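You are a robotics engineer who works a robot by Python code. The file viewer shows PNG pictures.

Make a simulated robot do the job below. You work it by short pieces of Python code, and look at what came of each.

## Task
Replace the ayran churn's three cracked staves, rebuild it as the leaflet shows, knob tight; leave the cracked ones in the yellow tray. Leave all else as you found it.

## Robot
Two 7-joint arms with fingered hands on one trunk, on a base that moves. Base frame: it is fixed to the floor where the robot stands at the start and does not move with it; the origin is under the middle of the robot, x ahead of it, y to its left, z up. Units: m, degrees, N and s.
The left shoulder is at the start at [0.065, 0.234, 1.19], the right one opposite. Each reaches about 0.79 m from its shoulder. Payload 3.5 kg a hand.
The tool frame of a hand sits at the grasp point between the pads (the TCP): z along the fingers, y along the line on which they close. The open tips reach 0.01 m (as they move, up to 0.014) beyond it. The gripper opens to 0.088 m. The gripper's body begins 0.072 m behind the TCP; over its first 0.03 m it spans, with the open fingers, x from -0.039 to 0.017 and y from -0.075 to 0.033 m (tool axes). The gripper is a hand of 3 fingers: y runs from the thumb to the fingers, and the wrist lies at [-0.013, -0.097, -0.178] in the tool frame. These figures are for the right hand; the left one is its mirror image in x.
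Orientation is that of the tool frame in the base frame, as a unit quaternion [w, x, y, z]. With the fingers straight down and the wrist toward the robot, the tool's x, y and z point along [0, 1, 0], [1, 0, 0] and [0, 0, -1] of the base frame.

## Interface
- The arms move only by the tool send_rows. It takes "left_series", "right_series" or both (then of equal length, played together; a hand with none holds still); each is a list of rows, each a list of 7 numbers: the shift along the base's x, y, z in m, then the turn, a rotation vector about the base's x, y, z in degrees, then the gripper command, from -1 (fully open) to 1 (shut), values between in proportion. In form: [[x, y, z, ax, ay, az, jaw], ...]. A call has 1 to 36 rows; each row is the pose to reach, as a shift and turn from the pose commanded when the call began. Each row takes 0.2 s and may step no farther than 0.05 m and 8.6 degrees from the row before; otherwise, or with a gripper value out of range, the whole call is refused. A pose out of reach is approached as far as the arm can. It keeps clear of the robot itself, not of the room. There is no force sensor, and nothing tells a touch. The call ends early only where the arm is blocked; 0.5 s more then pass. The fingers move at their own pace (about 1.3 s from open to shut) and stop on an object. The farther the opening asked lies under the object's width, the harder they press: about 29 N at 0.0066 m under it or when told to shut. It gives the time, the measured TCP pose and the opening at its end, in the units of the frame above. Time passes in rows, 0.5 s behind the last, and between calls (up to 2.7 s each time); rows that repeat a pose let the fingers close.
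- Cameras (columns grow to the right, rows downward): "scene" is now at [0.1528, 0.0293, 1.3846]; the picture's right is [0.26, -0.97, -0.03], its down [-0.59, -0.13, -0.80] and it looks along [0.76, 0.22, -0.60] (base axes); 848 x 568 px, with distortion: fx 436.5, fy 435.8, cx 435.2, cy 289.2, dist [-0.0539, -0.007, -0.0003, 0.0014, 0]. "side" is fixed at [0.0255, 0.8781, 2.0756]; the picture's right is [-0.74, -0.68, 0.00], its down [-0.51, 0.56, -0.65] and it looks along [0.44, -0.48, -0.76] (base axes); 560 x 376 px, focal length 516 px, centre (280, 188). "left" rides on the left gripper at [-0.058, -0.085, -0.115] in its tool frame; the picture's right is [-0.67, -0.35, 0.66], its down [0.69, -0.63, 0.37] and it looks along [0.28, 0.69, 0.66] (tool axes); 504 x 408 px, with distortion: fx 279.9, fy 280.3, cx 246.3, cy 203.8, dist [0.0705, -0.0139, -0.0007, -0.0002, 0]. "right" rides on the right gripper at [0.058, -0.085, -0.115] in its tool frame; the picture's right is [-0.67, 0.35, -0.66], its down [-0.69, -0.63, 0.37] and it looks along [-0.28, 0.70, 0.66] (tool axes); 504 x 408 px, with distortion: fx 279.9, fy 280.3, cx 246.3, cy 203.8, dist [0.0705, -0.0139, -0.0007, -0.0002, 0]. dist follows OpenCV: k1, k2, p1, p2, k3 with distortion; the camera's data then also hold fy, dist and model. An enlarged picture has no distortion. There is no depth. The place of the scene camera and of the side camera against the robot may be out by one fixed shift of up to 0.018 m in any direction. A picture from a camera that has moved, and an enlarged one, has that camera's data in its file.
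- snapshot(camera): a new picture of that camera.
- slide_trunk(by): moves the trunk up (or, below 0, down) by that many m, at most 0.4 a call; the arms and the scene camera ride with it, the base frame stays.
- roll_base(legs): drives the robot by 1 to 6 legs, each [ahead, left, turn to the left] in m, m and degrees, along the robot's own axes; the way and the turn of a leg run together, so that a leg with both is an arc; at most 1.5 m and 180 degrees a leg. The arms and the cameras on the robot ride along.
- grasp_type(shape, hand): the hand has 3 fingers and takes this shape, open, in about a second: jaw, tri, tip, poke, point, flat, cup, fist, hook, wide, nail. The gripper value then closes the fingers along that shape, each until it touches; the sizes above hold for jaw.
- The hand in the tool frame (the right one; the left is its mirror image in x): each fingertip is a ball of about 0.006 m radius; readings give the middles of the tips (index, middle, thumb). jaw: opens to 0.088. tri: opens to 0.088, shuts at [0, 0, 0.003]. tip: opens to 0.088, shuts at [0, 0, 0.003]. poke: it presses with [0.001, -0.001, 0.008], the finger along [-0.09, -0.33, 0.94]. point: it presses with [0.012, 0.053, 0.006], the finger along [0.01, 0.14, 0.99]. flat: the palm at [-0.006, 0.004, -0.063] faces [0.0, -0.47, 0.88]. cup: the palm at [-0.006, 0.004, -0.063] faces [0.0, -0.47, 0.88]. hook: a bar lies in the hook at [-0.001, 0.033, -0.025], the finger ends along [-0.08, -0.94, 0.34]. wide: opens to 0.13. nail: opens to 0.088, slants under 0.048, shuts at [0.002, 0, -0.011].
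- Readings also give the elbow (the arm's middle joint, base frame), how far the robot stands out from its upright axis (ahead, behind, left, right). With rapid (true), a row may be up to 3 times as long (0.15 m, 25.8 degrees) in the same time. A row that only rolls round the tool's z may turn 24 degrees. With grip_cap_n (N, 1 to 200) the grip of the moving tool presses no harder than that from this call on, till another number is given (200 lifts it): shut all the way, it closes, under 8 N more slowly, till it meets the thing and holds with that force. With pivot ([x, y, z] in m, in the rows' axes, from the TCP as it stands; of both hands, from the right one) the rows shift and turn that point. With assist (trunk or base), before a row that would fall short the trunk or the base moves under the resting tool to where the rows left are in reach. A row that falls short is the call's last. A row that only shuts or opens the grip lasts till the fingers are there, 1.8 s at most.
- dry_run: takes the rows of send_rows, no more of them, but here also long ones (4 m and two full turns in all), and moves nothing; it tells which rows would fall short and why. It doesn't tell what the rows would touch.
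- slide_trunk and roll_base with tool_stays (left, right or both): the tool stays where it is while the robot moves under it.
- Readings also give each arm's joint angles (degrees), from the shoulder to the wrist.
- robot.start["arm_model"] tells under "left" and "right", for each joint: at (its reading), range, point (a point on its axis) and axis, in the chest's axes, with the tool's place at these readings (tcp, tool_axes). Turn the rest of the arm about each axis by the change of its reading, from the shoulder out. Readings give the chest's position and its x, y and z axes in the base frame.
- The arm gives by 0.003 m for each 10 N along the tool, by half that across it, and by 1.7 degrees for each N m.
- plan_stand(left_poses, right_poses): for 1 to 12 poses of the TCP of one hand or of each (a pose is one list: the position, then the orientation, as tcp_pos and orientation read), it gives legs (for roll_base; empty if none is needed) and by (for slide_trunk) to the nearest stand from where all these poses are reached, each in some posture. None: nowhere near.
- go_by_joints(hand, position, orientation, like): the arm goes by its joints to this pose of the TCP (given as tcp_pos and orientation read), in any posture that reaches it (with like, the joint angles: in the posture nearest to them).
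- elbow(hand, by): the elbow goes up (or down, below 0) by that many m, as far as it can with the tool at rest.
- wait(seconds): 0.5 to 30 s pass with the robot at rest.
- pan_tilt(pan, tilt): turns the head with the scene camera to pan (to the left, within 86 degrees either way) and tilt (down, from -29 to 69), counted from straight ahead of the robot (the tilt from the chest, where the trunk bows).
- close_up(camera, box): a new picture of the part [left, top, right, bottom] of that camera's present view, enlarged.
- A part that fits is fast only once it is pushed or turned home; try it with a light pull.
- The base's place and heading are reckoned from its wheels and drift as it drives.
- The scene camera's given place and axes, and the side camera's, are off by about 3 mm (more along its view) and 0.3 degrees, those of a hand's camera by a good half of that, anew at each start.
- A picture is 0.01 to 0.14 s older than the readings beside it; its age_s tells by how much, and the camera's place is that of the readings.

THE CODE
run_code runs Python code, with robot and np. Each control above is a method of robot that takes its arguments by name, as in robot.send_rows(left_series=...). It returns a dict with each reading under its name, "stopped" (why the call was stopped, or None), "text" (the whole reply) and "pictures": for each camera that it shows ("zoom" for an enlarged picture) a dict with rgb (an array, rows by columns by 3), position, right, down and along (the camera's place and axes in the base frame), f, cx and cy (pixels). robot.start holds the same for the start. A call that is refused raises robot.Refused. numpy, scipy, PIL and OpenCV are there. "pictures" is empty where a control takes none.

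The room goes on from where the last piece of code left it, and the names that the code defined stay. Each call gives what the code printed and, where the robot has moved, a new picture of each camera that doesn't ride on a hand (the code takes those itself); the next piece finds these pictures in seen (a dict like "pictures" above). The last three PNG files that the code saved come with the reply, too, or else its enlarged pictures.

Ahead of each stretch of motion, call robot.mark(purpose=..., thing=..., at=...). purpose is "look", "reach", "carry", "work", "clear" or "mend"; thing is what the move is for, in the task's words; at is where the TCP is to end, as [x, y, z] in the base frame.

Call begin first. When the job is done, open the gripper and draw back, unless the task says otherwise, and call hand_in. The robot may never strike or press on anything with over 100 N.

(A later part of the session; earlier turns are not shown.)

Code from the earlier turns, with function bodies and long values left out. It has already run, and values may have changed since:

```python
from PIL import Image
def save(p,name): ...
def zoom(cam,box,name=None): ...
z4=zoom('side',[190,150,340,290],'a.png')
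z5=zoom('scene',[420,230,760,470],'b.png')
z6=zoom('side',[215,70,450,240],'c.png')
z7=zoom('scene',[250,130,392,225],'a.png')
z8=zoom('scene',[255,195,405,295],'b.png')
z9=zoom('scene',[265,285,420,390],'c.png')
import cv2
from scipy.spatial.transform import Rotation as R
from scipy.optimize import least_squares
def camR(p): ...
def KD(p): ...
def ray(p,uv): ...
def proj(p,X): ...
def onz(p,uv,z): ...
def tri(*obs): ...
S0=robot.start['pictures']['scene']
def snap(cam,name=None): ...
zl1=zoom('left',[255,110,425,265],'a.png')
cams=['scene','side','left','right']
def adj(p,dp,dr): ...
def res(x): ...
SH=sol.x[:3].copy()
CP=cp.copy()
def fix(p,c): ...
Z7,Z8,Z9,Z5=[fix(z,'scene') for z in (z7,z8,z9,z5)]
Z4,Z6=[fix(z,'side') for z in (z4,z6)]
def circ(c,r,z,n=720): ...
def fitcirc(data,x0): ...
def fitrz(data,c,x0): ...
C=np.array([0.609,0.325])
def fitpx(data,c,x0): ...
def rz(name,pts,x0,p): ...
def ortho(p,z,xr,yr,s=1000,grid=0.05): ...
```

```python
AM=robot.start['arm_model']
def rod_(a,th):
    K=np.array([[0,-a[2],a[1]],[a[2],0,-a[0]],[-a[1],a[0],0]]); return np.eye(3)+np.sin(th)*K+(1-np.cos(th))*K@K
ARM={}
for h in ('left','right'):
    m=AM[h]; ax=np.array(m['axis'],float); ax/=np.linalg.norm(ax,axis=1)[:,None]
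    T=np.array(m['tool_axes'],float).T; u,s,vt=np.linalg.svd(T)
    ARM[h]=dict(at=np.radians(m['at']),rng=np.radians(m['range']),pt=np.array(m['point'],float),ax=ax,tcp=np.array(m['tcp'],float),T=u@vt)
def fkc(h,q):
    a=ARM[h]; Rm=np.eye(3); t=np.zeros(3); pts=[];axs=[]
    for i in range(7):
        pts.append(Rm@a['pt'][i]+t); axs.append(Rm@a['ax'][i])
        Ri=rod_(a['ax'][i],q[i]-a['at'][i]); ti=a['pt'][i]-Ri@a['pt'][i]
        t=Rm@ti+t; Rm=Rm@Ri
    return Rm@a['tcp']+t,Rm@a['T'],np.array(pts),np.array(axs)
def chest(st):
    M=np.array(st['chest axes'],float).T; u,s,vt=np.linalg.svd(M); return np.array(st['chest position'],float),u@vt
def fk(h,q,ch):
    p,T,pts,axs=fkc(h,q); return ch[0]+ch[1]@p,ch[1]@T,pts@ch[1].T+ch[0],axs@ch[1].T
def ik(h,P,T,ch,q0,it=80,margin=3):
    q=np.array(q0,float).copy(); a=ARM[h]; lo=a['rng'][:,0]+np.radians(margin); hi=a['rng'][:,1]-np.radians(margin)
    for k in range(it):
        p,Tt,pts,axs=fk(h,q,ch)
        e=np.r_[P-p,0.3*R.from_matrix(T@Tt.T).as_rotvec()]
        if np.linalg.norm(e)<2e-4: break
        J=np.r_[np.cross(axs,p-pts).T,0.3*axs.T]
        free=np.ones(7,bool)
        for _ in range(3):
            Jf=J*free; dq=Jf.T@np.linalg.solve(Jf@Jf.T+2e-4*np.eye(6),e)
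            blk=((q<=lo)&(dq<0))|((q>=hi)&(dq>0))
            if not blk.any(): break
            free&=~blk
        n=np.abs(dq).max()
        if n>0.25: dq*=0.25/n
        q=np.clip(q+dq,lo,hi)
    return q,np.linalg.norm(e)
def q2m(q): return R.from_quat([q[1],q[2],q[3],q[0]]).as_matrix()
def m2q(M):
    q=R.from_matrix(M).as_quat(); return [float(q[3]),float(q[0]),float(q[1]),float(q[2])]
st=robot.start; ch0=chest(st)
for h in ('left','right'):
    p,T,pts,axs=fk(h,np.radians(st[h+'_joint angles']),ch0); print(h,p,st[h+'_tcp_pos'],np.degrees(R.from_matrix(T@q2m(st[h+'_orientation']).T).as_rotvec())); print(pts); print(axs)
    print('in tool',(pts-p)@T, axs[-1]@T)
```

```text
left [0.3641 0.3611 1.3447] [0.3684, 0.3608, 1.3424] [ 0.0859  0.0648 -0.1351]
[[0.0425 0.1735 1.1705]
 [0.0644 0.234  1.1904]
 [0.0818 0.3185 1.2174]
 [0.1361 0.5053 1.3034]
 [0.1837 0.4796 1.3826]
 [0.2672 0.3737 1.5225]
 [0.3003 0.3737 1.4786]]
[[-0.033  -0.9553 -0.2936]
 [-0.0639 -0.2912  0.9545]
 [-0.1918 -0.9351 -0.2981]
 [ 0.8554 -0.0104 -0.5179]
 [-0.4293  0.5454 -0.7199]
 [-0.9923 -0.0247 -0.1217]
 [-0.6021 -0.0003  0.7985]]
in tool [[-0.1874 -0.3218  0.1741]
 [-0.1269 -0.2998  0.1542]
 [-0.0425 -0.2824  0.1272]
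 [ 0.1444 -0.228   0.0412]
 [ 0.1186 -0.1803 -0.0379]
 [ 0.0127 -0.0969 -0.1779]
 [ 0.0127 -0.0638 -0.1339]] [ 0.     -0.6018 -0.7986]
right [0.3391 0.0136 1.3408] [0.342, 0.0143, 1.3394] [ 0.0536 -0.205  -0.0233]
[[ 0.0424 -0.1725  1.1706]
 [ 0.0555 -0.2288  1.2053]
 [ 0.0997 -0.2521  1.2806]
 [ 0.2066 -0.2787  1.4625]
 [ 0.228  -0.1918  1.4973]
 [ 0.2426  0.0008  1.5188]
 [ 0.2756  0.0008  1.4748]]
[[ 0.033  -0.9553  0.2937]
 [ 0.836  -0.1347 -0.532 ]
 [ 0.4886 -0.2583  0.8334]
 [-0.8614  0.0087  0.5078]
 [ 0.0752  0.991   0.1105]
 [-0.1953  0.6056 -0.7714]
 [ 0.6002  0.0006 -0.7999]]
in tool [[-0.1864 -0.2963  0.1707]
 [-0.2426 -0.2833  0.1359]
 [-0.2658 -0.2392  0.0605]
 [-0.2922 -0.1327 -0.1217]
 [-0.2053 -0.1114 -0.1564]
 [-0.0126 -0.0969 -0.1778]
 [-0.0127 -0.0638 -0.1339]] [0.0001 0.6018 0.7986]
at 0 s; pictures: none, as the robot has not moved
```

```python
def Rz(d): return R.from_euler('z',d,degrees=True).as_matrix()
def ori(yaw,roll=0,pitch=0):
    # fingers down, thumb->fingers along heading yaw; roll>0 tips the fingers to the heading's left; pitch>0 tips them toward the heading
    T=np.array([[0,1,0],[1,0,0],[0,0,-1.]]).T
    return Rz(yaw)@R.from_euler('x',roll,degrees=True).as_matrix()@R.from_euler('y',-pitch,degrees=True).as_matrix()@T
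print(ori(0,30)[:,2],ori(0,0,30)[:,2])
WR={'left':np.array([0.0127,-0.097,-0.178]),'right':np.array([-0.0127,-0.097,-0.178])}
def hoop_pose(h,c,z,yaw,tilt=35,d=0.063):
    s=1 if h=='left' else -1
    return np.r_[np.array(c[:2])+(Rz(yaw)@[0,s*d,0])[:2],z],ori(yaw,-s*tilt)
def pol(a,r,z,c=None):
    c=C if c is None else c
    return np.array([c[0]+r*np.cos(np.radians(a)),c[1]+r*np.sin(np.radians(a)),z])
P1=(0.56,-0.245);P2=(0.68,0.07)
tasks={
'hoopC low':[[(h,)+hoop_pose(h,C,z,y) for h in('left','right') for z in (0.96,1.22)] for y in range(-10,60,10)],
'P1':[[(h,)+hoop_pose(h,P1,0.9,y) for h in('left','right')] for y in range(-70,0,10)],
'P2':[[(h,)+hoop_pose(h,P2,0.9,y) for h in('left','right')] for y in range(15,40,5)],
's114':[[('left',pol(114.5,.062,z),ori(-65.5)) for z in (1.065,1.12)]],
's174':[[(h,pol(174.5,.062,z),ori(-5.5)) for z in (1.065,1.12)] for h in ('left','right')],
's234':[[('right',pol(234.5,.062,z),ori(54.5)) for z in (1.065,1.12)]],
'tray':[[('left',np.array([0.63,0.57,0.93]),ori(-5,0,75))]],
'A':[[('left',np.array([0.58,-0.03,0.89]),ori(-12))]],
'B':[[('right',np.array([0.73,-0.17,0.895]),ori(0))]],
'Cs':[[('right',np.array([0.83,0.01,0.895]),ori(-80))],[('left',np.array([0.83,0.01,0.895]),ori(100))],[('right',np.array([0.83,0.01,0.895]),ori(100))],[('left',np.array([0.83,0.01,0.895]),ori(-80))]],
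}
def ev(bx,by,hd,dz=0,verbose=False):
    out={}
    for n,alts in tasks.items():
        ds=[]
        for alt in alts:
            d=0
            for h,P,T in alt:
                sh=np.array([bx,by,dz])+Rz(hd)@np.array([0.06,0.232 if h=='left' else -0.232,1.195])
                d=max(d,np.linalg.norm(P+T@WR[h]-sh))
            ds.append(d)
        out[n]=(round(min(ds),3),int(np.argmin(ds)))
        if verbose: print(n,np.round(ds,3))
    return out
for s in [(0.12,0.1,0),(0.15,0.1,-4),(0.15,0.05,-4),(0.15,0.0,-4),(0.18,0.05,-4),(0.15,0.05,-15),(0.15,0.05,10)]: print(s,{k:float(v[0]) for k,v in ev(*s).items()})
ev(0.16,0.07,-4,0,True)
# max wrist reach
for h in ('left',):
    for j4 in (2,10,20,30,45,60):
        q=np.radians([90,20,0,j4,0,0,0]); p,T,pts,axs=fk(h,q,ch0); print(j4,np.linalg.norm(pts[5]-pts[1]),pts[1])
```

```text
[ 0.     0.5   -0.866] [ 0.5    0.    -0.866]
(0.12, 0.1, 0) {'hoopC low': 0.457, 'P1': 0.523, 'P2': 0.478, 's114': 0.414, 's174': 0.292, 's234': 0.483, 'tray': 0.484, 'A': 0.468, 'B': 0.472, 'Cs': 0.675}
(0.15, 0.1, -4) {'hoopC low': 0.451, 'P1': 0.493, 'P2': 0.465, 's114': 0.375, 's174': 0.25, 's234': 0.476, 'tray': 0.464, 'A': 0.436, 'B': 0.458, 'Cs': 0.65}
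(0.15, 0.05, -4) {'hoopC low': 0.486, 'P1': 0.455, 'P2': 0.469, 's114': 0.397, 's174': 0.26, 's234': 0.511, 'tray': 0.495, 'A': 0.4, 'B': 0.456, 'Cs': 0.635}
(0.15, 0.0, -4) {'hoopC low': 0.524, 'P1': 0.42, 'P2': 0.478, 's114': 0.424, 's174': 0.278, 's234': 0.549, 'tray': 0.529, 'A': 0.368, 'B': 0.459, 'Cs': 0.623}
(0.18, 0.05, -4) {'hoopC low': 0.469, 'P1': 0.438, 'P2': 0.441, 's114': 0.373, 's174': 0.234, 's234': 0.492, 'tray': 0.483, 'A': 0.381, 'B': 0.427, 'Cs': 0.607}
(0.15, 0.05, -15) {'hoopC low': 0.517, 'P1': 0.418, 'P2': 0.513, 's114': 0.374, 's174': 0.231, 's234': 0.545, 'tray': 0.492, 'A': 0.36, 'B': 0.5, 'Cs': 0.59}
(0.15, 0.05, 10) {'hoopC low': 0.443, 'P1': 0.499, 'P2': 0.415, 's114': 0.441, 's174': 0.308, 's234': 0.463, 'tray': 0.515, 'A': 0.447, 'B': 0.403, 'Cs': 0.626}
hoopC low [0.466 0.47  0.483 0.502 0.528 0.557 0.589]
P1 [0.621 0.587 0.554 0.525 0.499 0.478 0.465]
P2 [0.458 0.473 0.49  0.506 0.523]
s114 [0.379]
s174 [0.246 0.561]
s234 [0.49]
tray [0.478]
A [0.408]
B [0.447]
Cs [0.666 0.722 0.672 0.631]
2 0.5878646958922755 [0.0643 0.235  1.1872]
10 0.5897459370227809 [0.0643 0.235  1.1872]
20 0.5880600404639946 [0.0643 0.235  1.1872]
30 0.5819016872565279 [0.0643 0.235  1.1872]
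45 0.5643902870927927 [0.0643 0.235  1.1872]
60 0.5372297623369937 [0.0643 0.235  1.1872]
at 0 s; pictures: none, as the robot has not moved
```

```python
z15=zoom('side',[300,150,560,376],'a.png')
def PL(P,T): return [float(v) for v in P]+m2q(T)
Lp=[PL(*hoop_pose('left',P1,0.9,-40)),PL(np.array([0.63,0.57,0.93]),ori(-5,0,75)),PL(*hoop_pose('left',C,0.96,25)),PL(*hoop_pose('left',C,1.22,25))]
Rp=[PL(*hoop_pose('right',P1,0.9,-40)),PL(*hoop_pose('right',C,0.96,25)),PL(*hoop_pose('right',C,1.22,25)),PL(np.array([0.83,0.01,0.895]),ori(100)),PL(np.array([0.73,-0.17,0.895]),ori(0))]
r=robot.plan_stand(left_poses=Lp,right_poses=Rp); print(r['text'])
```

```text
legs: None
by: None
at 0 s; pictures: scene, side, a.png
```

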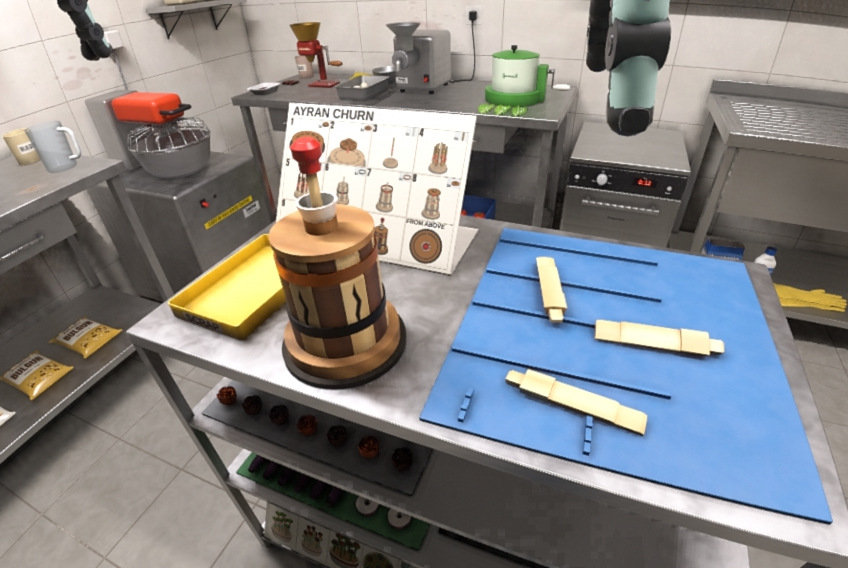

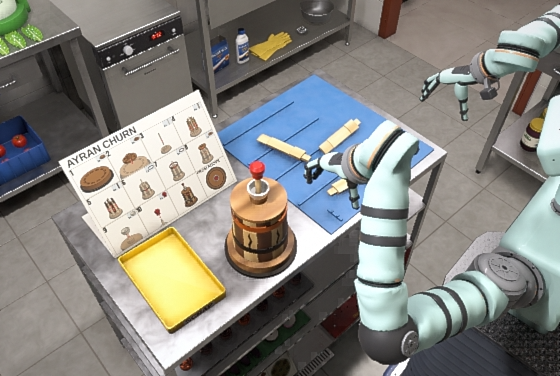

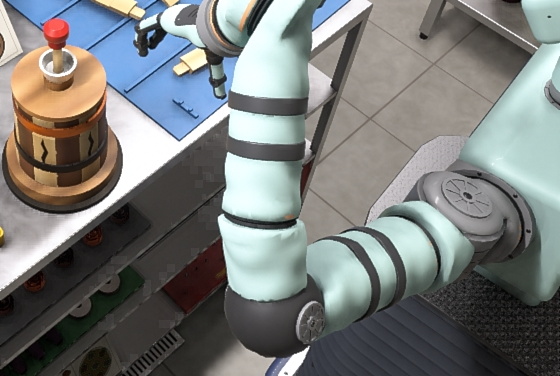

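```python
Z15=fix(z15,'side')
for z in (0.1,0.2,0.3,0.4,0.5):
    print(z,[onz(Z15,uv,z)[:2] for uv in [(368,218),(385,185),(425,140),(445,135),(465,142),(268,372)]])
z16=zoom('side',[440,200,560,376],'a.png')
z17=zoom('left',[250,250,504,408],'b.png')
```

```text
0.1 [array([ 0.2799, -0.4527]), array([ 0.2991, -0.5726]), array([ 0.2925, -0.7799]), array([ 0.2595, -0.8336]), array([ 0.2068, -0.8492]), array([0.2381, 0.0586])]
0.2 [array([ 0.2669, -0.3844]), array([ 0.2851, -0.4982]), array([ 0.2789, -0.6949]), array([ 0.2475, -0.7458]), array([ 0.1975, -0.7607]), array([0.2272, 0.1009])]
0.3 [array([ 0.2539, -0.3161]), array([ 0.2711, -0.4238]), array([ 0.2652, -0.6099]), array([ 0.2355, -0.6581]), array([ 0.1882, -0.6722]), array([0.2163, 0.1431])]
0.4 [array([ 0.2408, -0.2478]), array([ 0.2571, -0.3494]), array([ 0.2515, -0.5249]), array([ 0.2236, -0.5704]), array([ 0.1789, -0.5836]), array([0.2055, 0.1853])]
0.5 [array([ 0.2278, -0.1795]), array([ 0.2431, -0.2749]), array([ 0.2379, -0.4399]), array([ 0.2116, -0.4826]), array([ 0.1696, -0.4951]), array([0.1946, 0.2275])]
at 0 s; pictures: a.png, b.png
```

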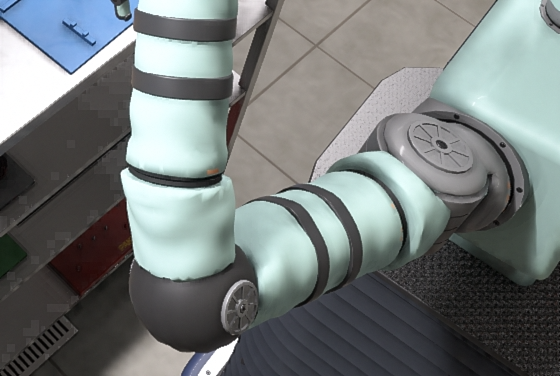

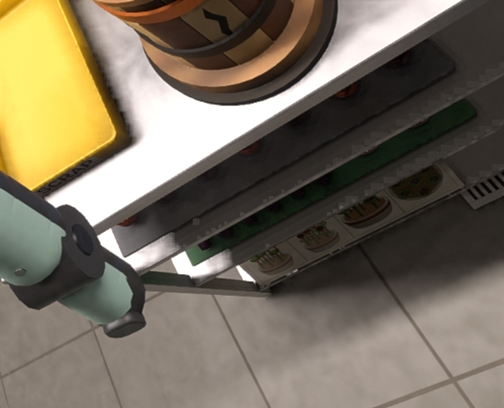

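```python
ST=dict(robot.start)
def upd(r):
    global ST
    for k,v in r.items():
        if k not in('pictures','text'): ST[k]=v
    return r
robot.mark(purpose='reach',thing='knob',at=[0.609,0.325,1.19])
r=upd(robot.roll_base(legs=[[0.14,0.08,0]])); print(r['text'])
```

```text
time: 2.0
left_tcp_pos: [0.5089, 0.4439, 1.3421]
left_orientation: [0.001, 0.707, 0.707, -0.001]
left_width: 0.0875
left_shape: jaw
left_fingertips: [[-0.0054, 0.0496, 0.0025], [0.0094, 0.0502, 0.0024], [-0.001, -0.0499, 0.0008]]
left_joint angles: [100.0, 98.1, -33.2, 102.3, 155.4, -139.2, 88.7]
left_elbow: [0.2763, 0.5883, 1.303]
right_tcp_pos: [0.4838, 0.0967, 1.3379]
right_orientation: [-0.002, 0.707, 0.707, -0.003]
right_width: 0.0876
right_shape: jaw
right_fingertips: [[0.0042, 0.0483, 0.001], [-0.0089, 0.0502, 0.003], [0.0001, -0.0497, 0.0011]]
right_joint angles: [153.0, 47.7, -82.5, 97.3, -104.6, 113.1, -134.4]
right_elbow: [0.3468, -0.1953, 1.4633]
trunk travel left (down, up): [-0.25, 0.205]
robot x, y, heading: [0.1423, 0.0818, 0.1]
stands out: [0.432, 0.261, 0.572, 0.328]
chest position: [0.1461, 0.0838, 1.1742]
chest axes: [[0.9934, -0.0011, -0.1149], [0.0009, 1.0, -0.0021], [0.1149, 0.0019, 0.9934]]
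head pan, tilt: [15.1, 30.9]
at 2 s; pictures: scene, side
```

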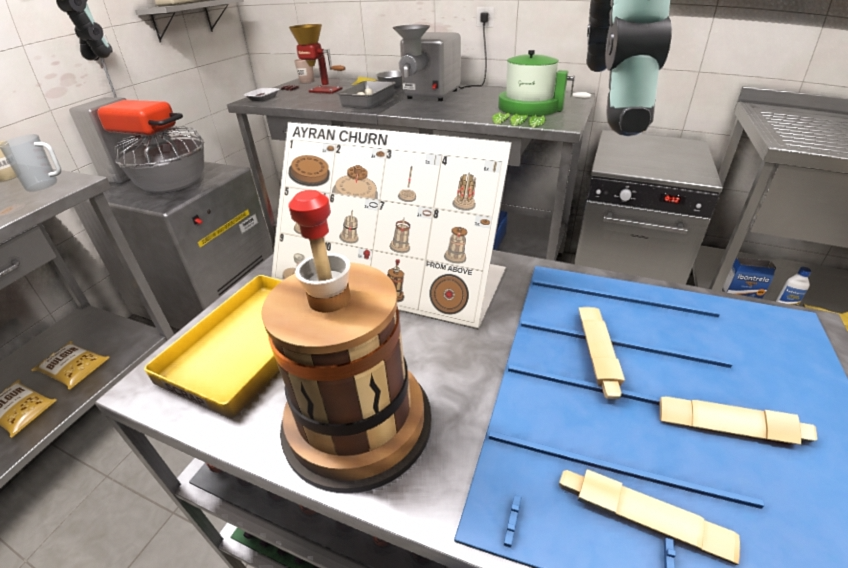

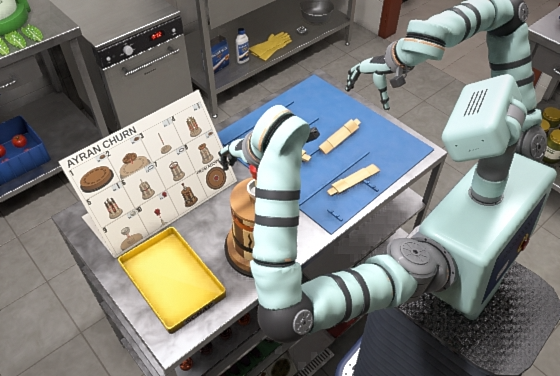

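```python
def overlay(p,curves,name,scale=1.5,pts=None):
    im=np.ascontiguousarray(np.asarray(p['rgb']).astype('uint8')); im=cv2.resize(im,None,fx=scale,fy=scale,interpolation=cv2.INTER_CUBIC)
    for cv in curves:
        uv=(proj(p,cv)+0.5)*scale-0.5
        for u in uv:
            if 0<=u[0]<im.shape[1]-1 and 0<=u[1]<im.shape[0]-1: im[int(round(u[1])),int(round(u[0]))]=(0,255,0)
    if pts is not None:
        for u in (proj(p,pts)+0.5)*scale-0.5: cv2.circle(im,(int(round(u[0])),int(round(u[1]))),3,(255,0,255),1)
    Image.fromarray(im).save(name)
def zat(cam,X,rad,name=None):
    # enlarged picture round a point in space
    p=fix(snap(cam),cam); uv=proj(p,X)[0]; d=np.linalg.norm(np.array(X)-p['position']); w=p['f']*rad/d
    H,W=np.asarray(p['rgb']).shape[:2]
    box=[max(0,uv[0]-w*W/H),max(0,uv[1]-w),min(W,uv[0]+w*W/H),min(H,uv[1]+w)]
    z=fix(zoom(cam,box),cam)
    if name: save(z,name)
    return z
RINGS=[(0.0114,1.2044),(0.018,1.1973),(0.018,1.1842),(0.0272,1.126),(0.0215,1.1041),(0.0218,1.086),(0.07,1.086),(0.07,1.0755),(0.0703,1.0566),(0.0703,1.0388),(0.0745,0.968),(0.0745,0.951),(0.09,0.911)]
zs=zat('scene',[*C,1.13],0.1); overlay(zs,[circ(C,r,z,300) for r,z in RINGS],'a.png')
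L1=snap('left','b.png')
zl=zat('left',[*C,1.13],0.1); overlay(zl,[circ(C,r,z,300) for r,z in RINGS],'c.png',2)
```

```text
at 2 s; pictures: a.png, b.png, c.png
```

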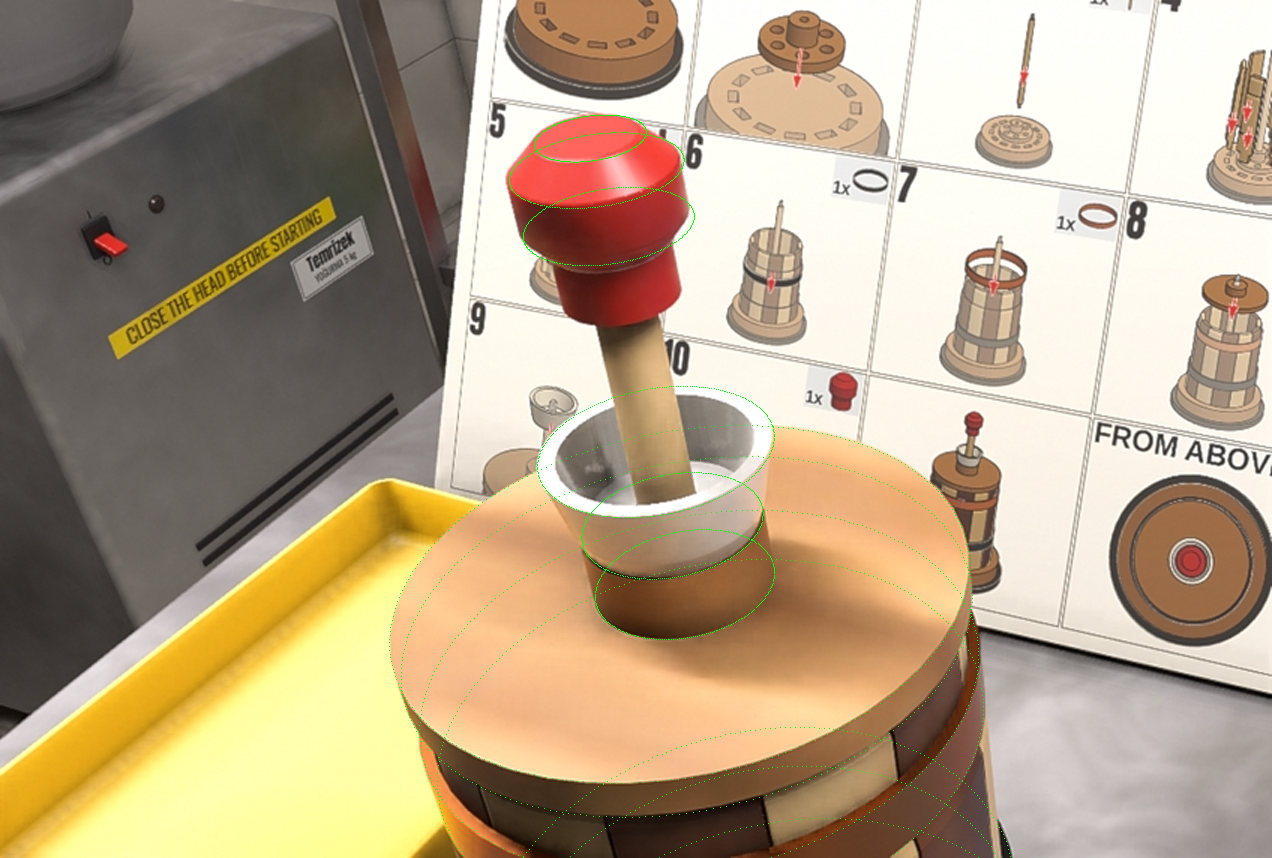

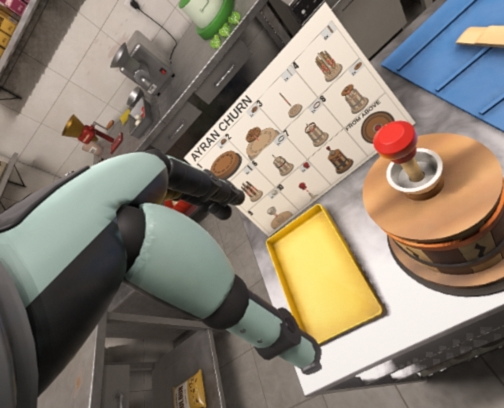

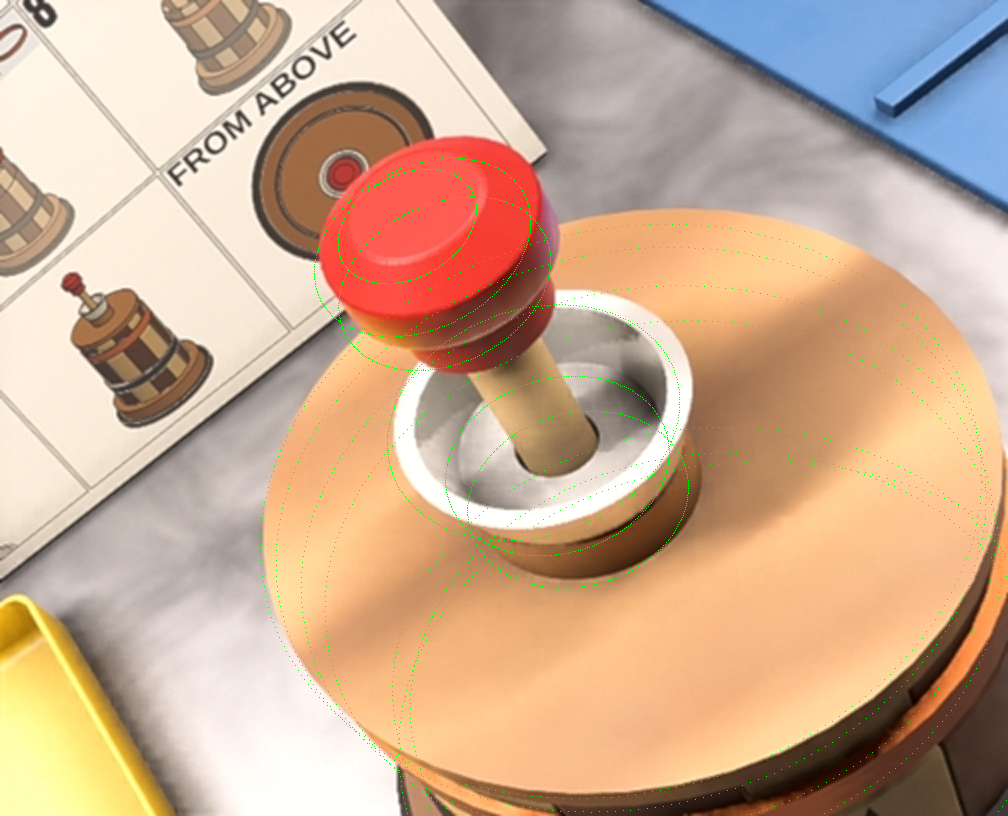

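```python
from scipy.spatial.transform import Slerp
def meas(h): return np.array(ST[h+'_tcp_pos'],float),q2m(ST[h+'_orientation'])
CMD={h:list(meas(h)) for h in('left','right')}; JAW={'left':-1.,'right':-1.}
def jw(w,full=0.088): return float(np.clip(1-2*w/full,-1,1))
def W(P=None,T=None,j=None,v=0.04,w=7.5,r=0.0): return dict(P=None if P is None else np.array(P,float),T=T,j=j,v=v,w=w,r=r)
def dense(h,wps,start=None):
    P,T,j=start if start is not None else (CMD[h][0],CMD[h][1],JAW[h])
    K=[dict(P=P,T=T,j=j,r=0)]
    for w in wps:
        w=dict(w)
        for k in 'PTj':
            if w[k] is None: w[k]=K[-1][k]
        K.append(w)
    # time (in rows) of each leg
    ts=[0]
    for a,b in zip(K[:-1],K[1:]):
        ang=np.degrees(R.from_matrix(b['T']@a['T'].T).magnitude())
        ts.append(ts[-1]+max(np.linalg.norm(b['P']-a['P'])/b['v'],ang/b['w'],b.get('n',0),1e-3))
    ts=np.array(ts); sl=Slerp(ts,R.from_matrix([k['T'] for k in K]))
    Ps=np.array([k['P'] for k in K]); js=np.array([k['j'] for k in K])
    lin=lambda t:np.array([np.interp(t,ts,Ps[:,i]) for i in range(3)])
    def f(t):
        t=min(max(t,0),ts[-1]); p=lin(t)
        for i in range(1,len(K)-1):
            if K[i]['r']>0:
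                la=np.linalg.norm(Ps[i]-Ps[i-1])+1e-9; lb=np.linalg.norm(Ps[i+1]-Ps[i])+1e-9
                ta=ts[i]-(ts[i]-ts[i-1])*min(.5,K[i]['r']/la); tb=ts[i]+(ts[i+1]-ts[i])*min(.5,K[i]['r']/lb)
                if ta<t<tb:
                    s=0.5*(t-ta)/(ts[i]-ta) if t<ts[i] else 0.5+0.5*(t-ts[i])/(tb-ts[i])
                    p=(1-s)**2*lin(ta)+2*s*(1-s)*Ps[i]+s*s*lin(tb)
        return p,sl(t).as_matrix(),float(np.interp(t,ts,js))
    return f,ts[-1]
def plan(left=None,right=None,sync=True):
    fs={h:dense(h,w) for h,w in(('left',left),('right',right)) if w}
    n=int(np.ceil(max(t for f,t in fs.values())-1e-6)); n=max(n,1)
    out={}
    for h,(f,t) in fs.items():
        m=n if sync else max(1,int(np.ceil(t-1e-6)))
        out[h]=[f(t*min(1,(i+1)/m)) for i in range(n)]
    return out
def torows(h,poses,base=None):
    P0,T0=base if base is not None else CMD[h]
    return [[float(x) for x in np.r_[p-P0,np.degrees(R.from_matrix(T@T0.T).as_rotvec()),np.clip(j,-1,1)]] for p,T,j in poses]
def dry(pl,verbose=True):
    n=len(next(iter(pl.values()))); idx=list(range(n)) if n<=36 else sorted(set(np.linspace(0,n-1,36).round().astype(int)))
    r=robot.dry_run(**{h+'_series':torows(h,[ps[i] for i in idx]) for h,ps in pl.items()})
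    if verbose: print('dry',n,'rows:',r['text'])
    return r
def report():
    for h in('left','right'):
        P,T=meas(h); print(h,'P',P,'err mm',np.round((P-CMD[h][0])*1000,1),'deg',np.round(np.degrees(R.from_matrix(T@CMD[h][1].T).as_rotvec()),1),'w',ST[h+'_width'],'q',ST[h+'_joint angles'],'elb',ST[h+'_elbow'])
def run(pl,quiet=False,**kw):
    n=len(next(iter(pl.values()))); k=int(np.ceil(n/36)); edges=np.linspace(0,n,k+1).round().astype(int)
    for a,b in zip(edges[:-1],edges[1:]):
        r=upd(robot.send_rows(**{h+'_series':torows(h,ps[a:b]) for h,ps in pl.items()},**kw))
        for h,ps in pl.items(): CMD[h]=[ps[b-1][0].copy(),ps[b-1][1].copy()]; JAW[h]=ps[b-1][2]
        if r['stopped']:
            print('STOPPED',r['stopped']); print(r['text']); report()
            for h in pl: CMD[h]=list(meas(h))
            raise RuntimeError('stopped')
    if not quiet: report()
    return r
def go(left=None,right=None,sync=True,quiet=False,**kw): return run(plan(left,right,sync),quiet,**kw)
def grip(left=None,right=None,**kw):
    return run({h:[(CMD[h][0],CMD[h][1],j)] for h,j in(('left',left),('right',right)) if j is not None},**kw)
def resync(h,a=1.):
    P,T=meas(h); CMD[h][0]=CMD[h][0]+a*(P-CMD[h][0]); CMD[h][1]=R.from_rotvec(a*R.from_matrix(T@CMD[h][1].T).as_rotvec()).as_matrix()@CMD[h][1]
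for z in (1.16,1.165,1.17): print(z,[round(float(np.hypot(*(onz(zs,np.array(uv)/1.5,z)[:2]-C))),4) for uv in [(565,312),(610,325),(655,317),(680,290)]])
K0=np.r_[C,1.193]
for y0 in (-60,-90,-120,-150):
    print(y0); dry(plan(left=[W(K0+[0,0,.06],ori(y0)),W(K0)]))
for y0 in (60,90,120,150):
    print(y0); dry(plan(left=[W(K0+[0,0,.06],ori(y0)),W(K0)]))
dry(plan(right=[W([C[0],C[1]-.08,1.16],ori(0,82)),W(np.r_[C,1.149])]))
```

```text
1.16 [0.0164, 0.0043, 0.0057, 0.0165]
1.165 [0.013, 0.0098, 0.0104, 0.0123]
1.17 [0.0156, 0.0184, 0.0187, 0.0143]
-60
dry 10 rows: every row is in reach
left fingertips at the last pose, as now bent (base frame): [[0.626, 0.278, 1.193], [0.639, 0.284, 1.192], [0.581, 0.366, 1.195]]
-90
dry 14 rows: left hand would fall short: row 11, 12, 13 (row 11: joint 5 at its end (1 is at the shoulder); short by 0.006 m and 4.0 degrees; another posture of the arm reaches the last pose; with assist the robot looks for a place from which the rows are in reach)
left fingertips at the last pose, as now bent (base frame): [[0.601, 0.274, 1.193], [0.615, 0.273, 1.193], [0.606, 0.373, 1.195]]
-120
dry 18 rows: left hand would fall short: row 9, 10, 11, 12, 13, 14, 15, 16, 17, 18 (row 9: joint 5 at its end (1 is at the shoulder); short by 0.009 m and 6.0 degrees; another posture of the arm reaches the last pose; with assist the robot looks for a place from which the rows are in reach)
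left fingertips at the last pose, as now bent (base frame): [[0.577, 0.283, 1.193], [0.589, 0.275, 1.192], [0.631, 0.366, 1.195]]
-150
dry 22 rows: left hand would fall short: row 8, 9, 10, 11, 12, 13, 14, 15, 16, 17, 18, 19, 20, 21, 22 (row 8: joint 5 at its end (1 is at the shoulder); short by 0.007 m and 6.0 degrees; another posture of the arm reaches the last pose; with assist the robot looks for a place from which the rows are in reach)
left fingertips at the last pose, as now bent (base frame): [[0.561, 0.303, 1.193], [0.568, 0.29, 1.192], [0.65, 0.348, 1.195]]
60
dry 10 rows: every row is in reach
left fingertips at the last pose, as now bent (base frame): [[0.635, 0.363, 1.193], [0.624, 0.371, 1.193], [0.581, 0.28, 1.195]]
90
dry 14 rows: every row is in reach
left fingertips at the last pose, as now bent (base frame): [[0.611, 0.372, 1.193], [0.597, 0.373, 1.193], [0.606, 0.273, 1.195]]
120
dry 18 rows: left hand would fall short: row 13, 14, 15, 16, 17, 18 (row 13: joint 3, 5 at its end (1 is at the shoulder); short by 0.011 m and 8.0 degrees; another posture of the arm reaches the last pose; with assist the robot looks for a place from which the rows are in reach)
left fingertips at the last pose, as now bent (base frame): [[0.586, 0.368, 1.193], [0.574, 0.362, 1.193], [0.631, 0.28, 1.195]]
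150
dry 22 rows: left hand would fall short: row 13, 14, 15, 16, 17, 18, 19, 20, 21, 22 (row 13: joint 1, 3, 5 at its end (1 is at the shoulder); short by 0.009 m and 8.0 degrees; another posture of the arm reaches the last pose; with assist the robot looks for a place from which the rows are in reach)
left fingertips at the last pose, as now bent (base frame): [[0.566, 0.352, 1.193], [0.559, 0.34, 1.193], [0.65, 0.298, 1.195]]
dry 13 rows: right hand would fall short: row 10, 11, 12, 13 (row 10: joint 5 at its end (1 is at the shoulder); short by 0.014 m and 4.0 degrees; another posture of the arm reaches the last pose; with assist the robot looks for a place from which the rows are in reach)
right fingertips at the last pose, as now bent (base frame): [[0.656, 0.326, 1.156], [0.657, 0.325, 1.142], [0.557, 0.324, 1.152]]
at 2 s; pictures: scene, side
```

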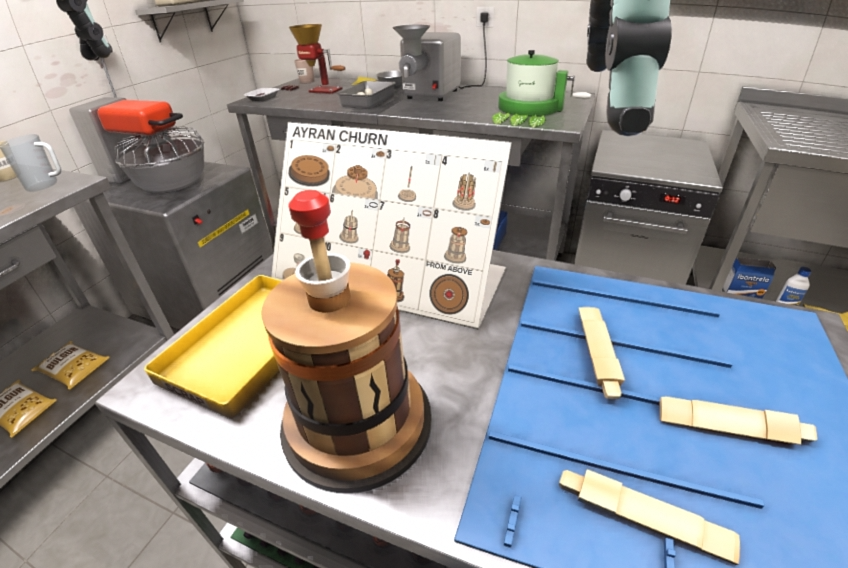

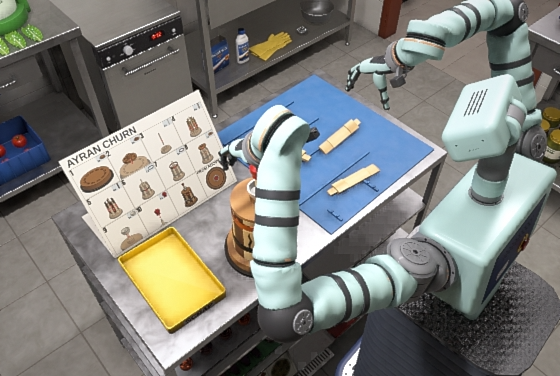

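```python
rng_=np.random.default_rng(0)
def sols(h,P,T,n=60,ch=None):
    ch=ch or chest(ST); a=ARM[h]; out=[]
    for i in range(n):
        q0=a['rng'][:,0]+(a['rng'][:,1]-a['rng'][:,0])*rng_.uniform(0.05,0.95,7)
        q0[:4]=np.radians([rng_.uniform(0,160),rng_.uniform(0,110),rng_.uniform(-100,60),rng_.uniform(30,120)])
        q,e=ik(h,P,T,ch,q0,it=50)
        if e<1e-3:
            mg=np.degrees(np.minimum(q-a['rng'][:,0],a['rng'][:,1]-q)); pts=fk(h,q,ch)[2]
            out.append((np.degrees(q),mg.min(),pts[3]))
    return out
def show(name,h,P,T,n=60):
    s=sols(h,np.array(P,float),T,n); print(name,h,len(s))
    for sg in (1,-1):
        b=[x for x in s if x[0][5]*sg>0 and (x[2][1]-0.083)*(1 if h=='left' else -1)>0.12 and x[0][0]>0]
        if not b: print('   ',sg,'none'); continue
        b.sort(key=lambda x:x[2][2])
        for x in ([b[0],b[len(b)//2],b[-1]]): print('   ',sg,np.round(x[0]).astype(int),'elb',np.round(x[2],2))
import time; t0=time.time()
show('rod','right',np.r_[C,1.149],ori(0,82))
show('lid','right',np.r_[C,1.1],ori(10,35))
show('hoopC','right',*hoop_pose('right',C,0.96,10,40))
show('P1','right',*hoop_pose('right',P1,0.9,-35,40))
show('s234','right',pol(234.5,.062,1.065),ori(54.5))
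show('B','right',[0.73,-0.17,0.895],ori(0))
show('knob-90','left',K0,ori(-90));show('knob0','left',K0,ori(0));show('knob90','left',K0,ori(90))
show('hoopC','left',*hoop_pose('left',C,0.96,10,40))
show('P1','left',*hoop_pose('left',P1,0.9,-35,40))
show('s114','left',pol(114.5,.062,1.065),ori(-65.5))
show('tray','left',[0.63,0.57,0.93],ori(-5,0,75))
print(time.time()-t0)
```

```text
rod right 40
    1 [ 119   22 -104   98  161   50   23] elb [ 0.48 -0.1   1.3 ]
    1 [ 119   22 -104   98  161   50   23] elb [ 0.48 -0.1   1.3 ]
    1 [ 119   22 -104   98  161   50   23] elb [ 0.48 -0.1   1.3 ]
    -1 [ 53 -12 -30  96  28 -61 110] elb [ 0.4  -0.04  0.98]
    -1 [ 81  16 -62  98  22 -51 164] elb [ 0.5  -0.13  1.11]
    -1 [ 137   13 -123   97    3  -54  -99] elb [ 0.43 -0.04  1.36]
lid right 47
    1 [  89    6  -51   82 -161   86 -117] elb [ 0.49 -0.07  1.14]
    1 [ 100   13  -66   82 -144   72 -101] elb [ 0.5  -0.09  1.21]
    1 [ 128   16 -102   82 -112   37  -74] elb [ 0.46 -0.06  1.33]
    -1 [ 79  -5 -36  81  60 -98 106] elb [ 0.47 -0.04  1.09]
    -1 [ 95  10 -60  82  73 -78 117] elb [ 0.5  -0.08  1.18]
    -1 [124  17 -96  82  86 -43 124] elb [ 0.47 -0.07  1.32]
hoopC right 38
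    1 [  73   18  -66   92 -161   62 -100] elb [ 0.49 -0.16  1.07]
    1 [  77   20  -70   92 -159   59  -94] elb [ 0.49 -0.16  1.09]
    1 [ 114   18 -114   92 -161   30  -28] elb [ 0.49 -0.1   1.26]
    -1 [ 45 -10 -28  90  40 -85  79] elb [ 0.38 -0.06  0.95]
    -1 [ 77  20 -70  92  52 -59 117] elb [ 0.49 -0.16  1.09]
    -1 [ 122   13 -124   91   20  -26 -169] elb [ 0.48 -0.06  1.29]
P1 right 49
    1 [ 25 -13  67 131 161 128 132] elb [ 0.29 -0.11  0.89]
    1 [ 82  -6 127 131 112 143  63] elb [ 0.48 -0.08  1.07]
    1 [ 53 109 -96 131 143  34 -11] elb [ 0.22 -0.45  1.25]
    -1 [  21  -11   62  131   73 -124   46] elb [ 0.27 -0.12  0.88]
    -1 [  98   11  144  130   18 -128  -38] elb [ 0.51 -0.13  1.17]
    -1 [  98  107 -144  130  -25  -36 -169] elb [ 0.23 -0.45  1.26]
s234 right 37
    1 [  95   12  -59   85 -142   88 -169] elb [ 0.5  -0.09  1.18]
    1 [ 105   17  -72   86 -126   73 -159] elb [ 0.5  -0.1   1.23]
    1 [ 137   16 -111   85  -75   31 -149] elb [ 0.43 -0.05  1.37]
    -1 [  82    1  -41   85   81 -107   60] elb [ 0.48 -0.06  1.1 ]
    -1 [101  15 -67  85  92 -79  62] elb [ 0.5  -0.1   1.21]
    -1 [ 135   16 -109   86  118  -33   48] elb [ 0.44 -0.06  1.36]
B right 44
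    1 [ 46 -10  33  93 135 104 127] elb [ 0.39 -0.09  0.95]
    1 [  70   63  -74   94 -146   62 -136] elb [ 0.42 -0.36  1.15]
    1 [ 113   51 -140   93 -135   25  -85] elb [ 0.47 -0.27  1.29]
    -1 [  40    4   15   92   34 -106   29] elb [ 0.38 -0.16  0.93]
    -1 [ 56 -20  52  93   6 -98  -4] elb [ 0.4  -0.04  0.98]
    -1 [ 101   60 -119   93   65  -38   93] elb [ 0.45 -0.32  1.25]
knob-90 left 24
    1 [  71   51   -7   86 -145  157   76] elb [0.45 0.49 1.15]
    1 [ 94  78 -60  87 -80 106  95] elb [0.38 0.55 1.27]
    1 [140   6 129  87  15 151 -20] elb [0.43 0.21 1.38]
    -1 [ 138    4  125   87  -29 -161  -67] elb [0.43 0.21 1.36]
    -1 [ 138    4  126   87  -29 -160  -67] elb [0.43 0.21 1.37]
    -1 [ 138    4  126   87  -30 -159  -68] elb [0.43 0.21 1.37]
knob0 left 28
    1 [  84   78  -39  116 -138  116 -163] elb [0.38 0.56 1.25]
    1 [ 112   87  -76  117 -119   93 -150] elb [0.34 0.56 1.31]
    1 [ 143   86 -115  117 -107   76 -144] elb [0.31 0.54 1.37]
    -1 [  70   57  -12  115  136 -161  120] elb [0.43 0.52 1.16]
    -1 [  86   80  -42  116  119 -113   94] elb [0.37 0.56 1.25]
    -1 [119  87 -84 117 116 -90  84] elb [0.33 0.56 1.33]
knob90 left 36
    1 [ 128   61  -98   96 -150  161 -111] elb [0.41 0.45 1.37]
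    1 [ 131   60 -103   95 -141  152 -104] elb [0.41 0.44 1.38]
    1 [ 156   46 -143   95  -91  109  -86] elb [0.36 0.36 1.46]
    -1 [ 138   59 -113   95  161 -140 -168] elb [0.4  0.43 1.4 ]
    -1 [ 153   49 -138   95  158 -115  169] elb [0.37 0.38 1.45]
    -1 [ 154   48 -140   95  158 -113  167] elb [0.36 0.38 1.45]
hoopC left 57
    1 [ 30   1  45 120 161 141 133] elb [0.33 0.33 0.9 ]
    1 [   7   83  -13  118 -114   36 -131] elb [0.23 0.62 1.13]
    1 [ 104   99 -129  120  161    5  -17] elb [0.28 0.6  1.27]
    -1 [  22   11   35  119   90 -126   63] elb [0.3  0.39 0.9 ]
    -1 [  85  -13  108  121   49 -161   15] elb [0.47 0.21 1.09]
    -1 [ 115   96 -144  119  -52   -8 -156] elb [0.29 0.59 1.28]
P1 left 50
    1 [  65   -8  -46   56 -139   54 -160] elb [0.43 0.21 1.02]
    1 [  75   -1  -66   56 -120   40 -147] elb [0.46 0.22 1.06]
    1 [  92    2  -94   57  -86   19 -138] elb [0.48 0.21 1.13]
    -1 [ 66  -7 -49  56  70 -52  49] elb [0.44 0.21 1.02]
    -1 [ 80   0 -74  57  86 -34  55] elb [0.47 0.22 1.08]
    -1 [ 88   2 -89  57  98 -23  54] elb [0.48 0.22 1.12]
s114 left 38
    1 [  40   49   11  107 -147  139  100] elb [0.36 0.53 1.03]
    1 [ 56  92 -40 108 -81  75 122] elb [0.3  0.6  1.22]
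    1 [134   8 135 108  48 115  -1] elb [0.45 0.23 1.35]
    -1 [  42   42   16  107  149 -159   41] elb [0.38 0.5  1.02]
    -1 [  39   72   -6  107  134 -103    3] elb [0.32 0.59 1.11]
    -1 [ 137   12  139  108  -63 -108 -108] elb [0.44 0.24 1.37]
tray left 50
    1 [ 11  11  47  86 -77  58  63] elb [0.23 0.4  0.88]
    1 [  2  70 -30  85  53  66 -20] elb [0.2  0.6  1.05]
    1 [  69   76 -136   85   72  123  -42] elb [0.36 0.58 1.16]
    -1 [ 13   9  52  86 130 -63 -82] elb [0.24 0.39 0.88]
    -1 [ 38  -1  88  86 113 -98 -65] elb [0.35 0.33 0.91]
    -1 [  65   78 -129   86  -29 -118 -141] elb [0.34 0.59 1.15]
6.2925941944122314
at 2 s; pictures: none, as the robot has not moved
```

```python
def handpts(h,w=0.088):
    # rough spheres (x,y,z,r) of the hand in the tool frame
    a=w/2+0.006
    s=[(0.005,a,0.002,.007),(-0.009,a,0.002,.007),(0,-a,0.002,.007),(0.007,a*.9+.006,-.025,.01),(-.011,a*.9+.006,-.025,.01),(0.009,a*.5+.018,-.05,.011),(-.013,a*.5+.018,-.05,.011),
       (0,-a*.8-.01,-.025,.011),(0,-a*.5-.022,-.055,.014),(-.011,0.005,-.085,.028),(-.011,-.045,-.095,.03),(-.0127,-.064,-.134,.042),(-.0127,-.097,-.178,.05),(.058,-.085,-.115,.022)]
    s=np.array(s)
    if h=='left': s[:,0]*=-1
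    return s
def dcyl(X,c,r,z0,z1):
    dr=np.hypot(X[:,0]-c[0],X[:,1]-c[1])-r; dz=np.maximum(z0-X[:,2],X[:,2]-z1)
    return np.where((dr>0)&(dz>0),np.hypot(dr,dz),np.maximum(dr,dz))
def dchurn(X): return np.minimum.reduce([dcyl(X,C,0.018,1.1,1.205),dcyl(X,C,0.028,1.0,1.126),dcyl(X,C,0.075,0.87,1.086),dcyl(X,C,0.1,0.87,0.911)])
def jpath(h,q1,n=21):
    q0=np.array(ST[h+'_joint angles']); s=handpts(h)
    for t in np.linspace(0,1,n):
        p,T,pts,_=fk(h,np.radians(q0+(np.array(q1)-q0)*t),chest(ST)); X=s[:,:3]@T.T+p
        print(round(t,2),np.round(p,3),'wrist',np.round(pts[5],2),'clear',round(float((dchurn(X)-s[:,3]).min()),3),'zmin',round(float((X[:,2]-s[:,3]).min()),3))
PR=np.array([0.60,0.185,1.175]); TR=ori(0,82)
q,e=ik('right',PR,TR,chest(ST),np.radians([60,10,-40,100,25,-55,130])); print(np.degrees(q),e,fk('right',q,chest(ST))[2][3])
qR=np.degrees(q); jpath('right',qR,13)
```

```text
[ 56.7898  23.9522 -34.6771 120.0612  45.4823 -62.4665 131.261 ] 2.7992687193500467e-05 [ 0.4489 -0.2171  1.0159]
0.0 [0.48  0.095 1.341] wrist [0.38 0.08 1.52] clear 0.251 zmin 1.332
0.08 [0.466 0.147 1.301] wrist [0.41 0.09 1.49] clear 0.192 zmin 1.279
0.17 [0.441 0.195 1.279] wrist [0.43 0.09 1.45] clear 0.161 zmin 1.24
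0.25 [0.415 0.233 1.278] wrist [0.45 0.09 1.42] clear 0.161 zmin 1.225
0.33 [0.4   0.261 1.294] wrist [0.46 0.09 1.39] clear 0.179 zmin 1.232
0.42 [0.403 0.276 1.316] wrist [0.47 0.09 1.36] clear 0.19 zmin 1.25
0.5 [0.424 0.28  1.333] wrist [0.48 0.08 1.34] clear 0.169 zmin 1.272
0.58 [0.457 0.275 1.339] wrist [0.49 0.08 1.31] clear 0.162 zmin 1.232
0.67 [0.494 0.264 1.33 ] wrist [0.49 0.07 1.28] clear 0.125 zmin 1.212
0.75 [0.531 0.249 1.308] wrist [0.5  0.06 1.26] clear 0.102 zmin 1.209
0.83 [0.563 0.23  1.273] wrist [0.5  0.04 1.24] clear 0.099 zmin 1.185
0.92 [0.587 0.209 1.228] wrist [0.5  0.03 1.21] clear 0.098 zmin 1.161
1.0 [0.6   0.185 1.175] wrist [0.5  0.01 1.19] clear 0.099 zmin 1.137
at 2 s; pictures: none, as the robot has not moved
```

```python
robot.mark(purpose='reach',thing='churn rod (hold it while the knob turns)',at=[0.609,0.325,1.149])
r=upd(robot.go_by_joints(hand='right',position=[float(v) for v in PR],orientation=m2q(TR),like=[float(v) for v in qR])); print(r['stopped'])
CMD['right']=[PR.copy(),TR.copy()]; report()
Ra=snap('right','a.png')
pl=plan(left=[W([0.595,0.345,1.275],ori(-50),jw(0.06),r=.03),W(K0+[0,0,0.045],ori(-60),v=.025)],right=[W([0.609,0.255,1.157],ori(0,82),jw(0.05))])
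dry(pl)
```

```text
None
left P [0.5063 0.4424 1.3432] err mm [-2.6 -1.5  1.1] deg [0. 0. 0.] w 0.0875 q [99.6, 98.2, -33.0, 102.4, 155.2, -138.9, 88.3] elb [0.2778, 0.5863, 1.3032]
right P [0.5993 0.1845 1.1747] err mm [-0.7 -0.5 -0.3] deg [-0.1 -0.1 -0.1] w 0.0878 q [129.9, 44.4, -119.2, 121.6, 145.1, 51.4, 39.2] elb [0.4444, -0.2079, 1.3688]
dry 9 rows: every row is in reach
left fingertips at the last pose, as now bent (base frame): [[0.626, 0.278, 1.238], [0.639, 0.284, 1.237], [0.581, 0.366, 1.24]]
right fingertips at the last pose, as now bent (base frame): [[0.658, 0.258, 1.162], [0.659, 0.257, 1.148], [0.559, 0.256, 1.157]]
at 7 s; pictures: scene, side, a.png
```

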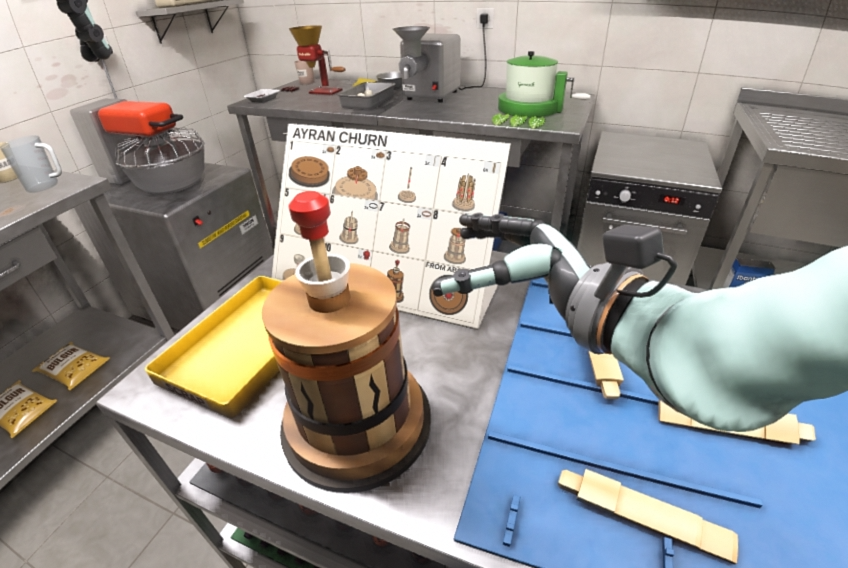

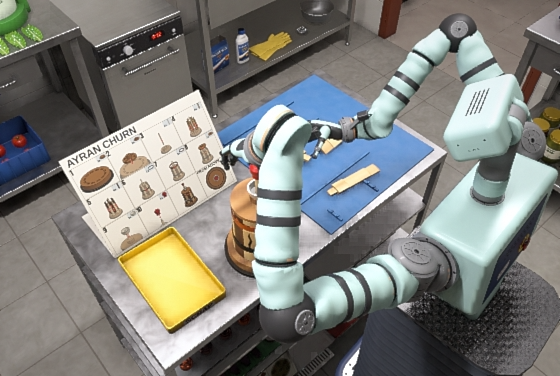

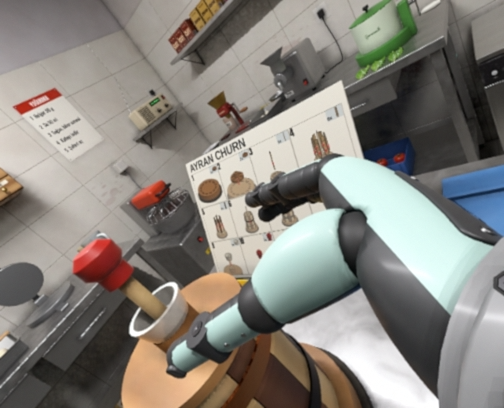

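```python
resync('left')
zr_a=zat('right',[*C,1.15],0.07)
robot.mark(purpose='reach',thing='knob',at=[0.609,0.325,1.193])
go(left=[W([0.595,0.345,1.275],ori(-50),jw(0.06),r=.03),W(K0+[0,0,0.04],ori(-60),v=.025)],right=[W([0.609,0.28,1.154],ori(0,82),jw(0.05))])
RINGS=[(0.0114,1.2044),(0.018,1.1973),(0.018,1.1842),(0.0127,1.166),(0.0272,1.126),(0.0215,1.1041),(0.0218,1.086),(0.07,1.086),(0.07,1.0755)]
def tips(h):
    P,T=meas(h); return np.array(ST[h+'_fingertips'])@T.T+P
zl_b=zat('left',[*C,1.17],0.07); overlay(zl_b,[circ(C,r,z,300) for r,z in RINGS],'a.png',2,tips('left'))
zr_b=zat('right',[*C,1.15],0.07); overlay(zr_b,[circ(C,r,z,300) for r,z in RINGS],'b.png',2,tips('right'))
zs_b=zat('scene',[*C,1.17],0.09); overlay(zs_b,[circ(C,r,z,300) for r,z in RINGS],'c.png',1.4,np.r_[tips('left'),tips('right')])
```

```text
left P [0.6107 0.3257 1.2361] err mm [1.7 0.7 3.1] deg [-0.1  0.3  0. ] w 0.0616 q [76.6, 65.2, -16.1, 93.6, 147.1, -126.5, 35.4] elb [0.4162, 0.5294, 1.2039]
right P [0.61   0.2824 1.1533] err mm [ 1.   2.4 -0.7] deg [-0.1 -0.1 -0.1] w 0.0494 q [129.0, 26.2, -115.6, 106.4, 153.1, 53.2, 38.2] elb [0.4642, -0.1133, 1.3501]
at 10 s; pictures: scene, side, a.png, b.png, c.png
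```

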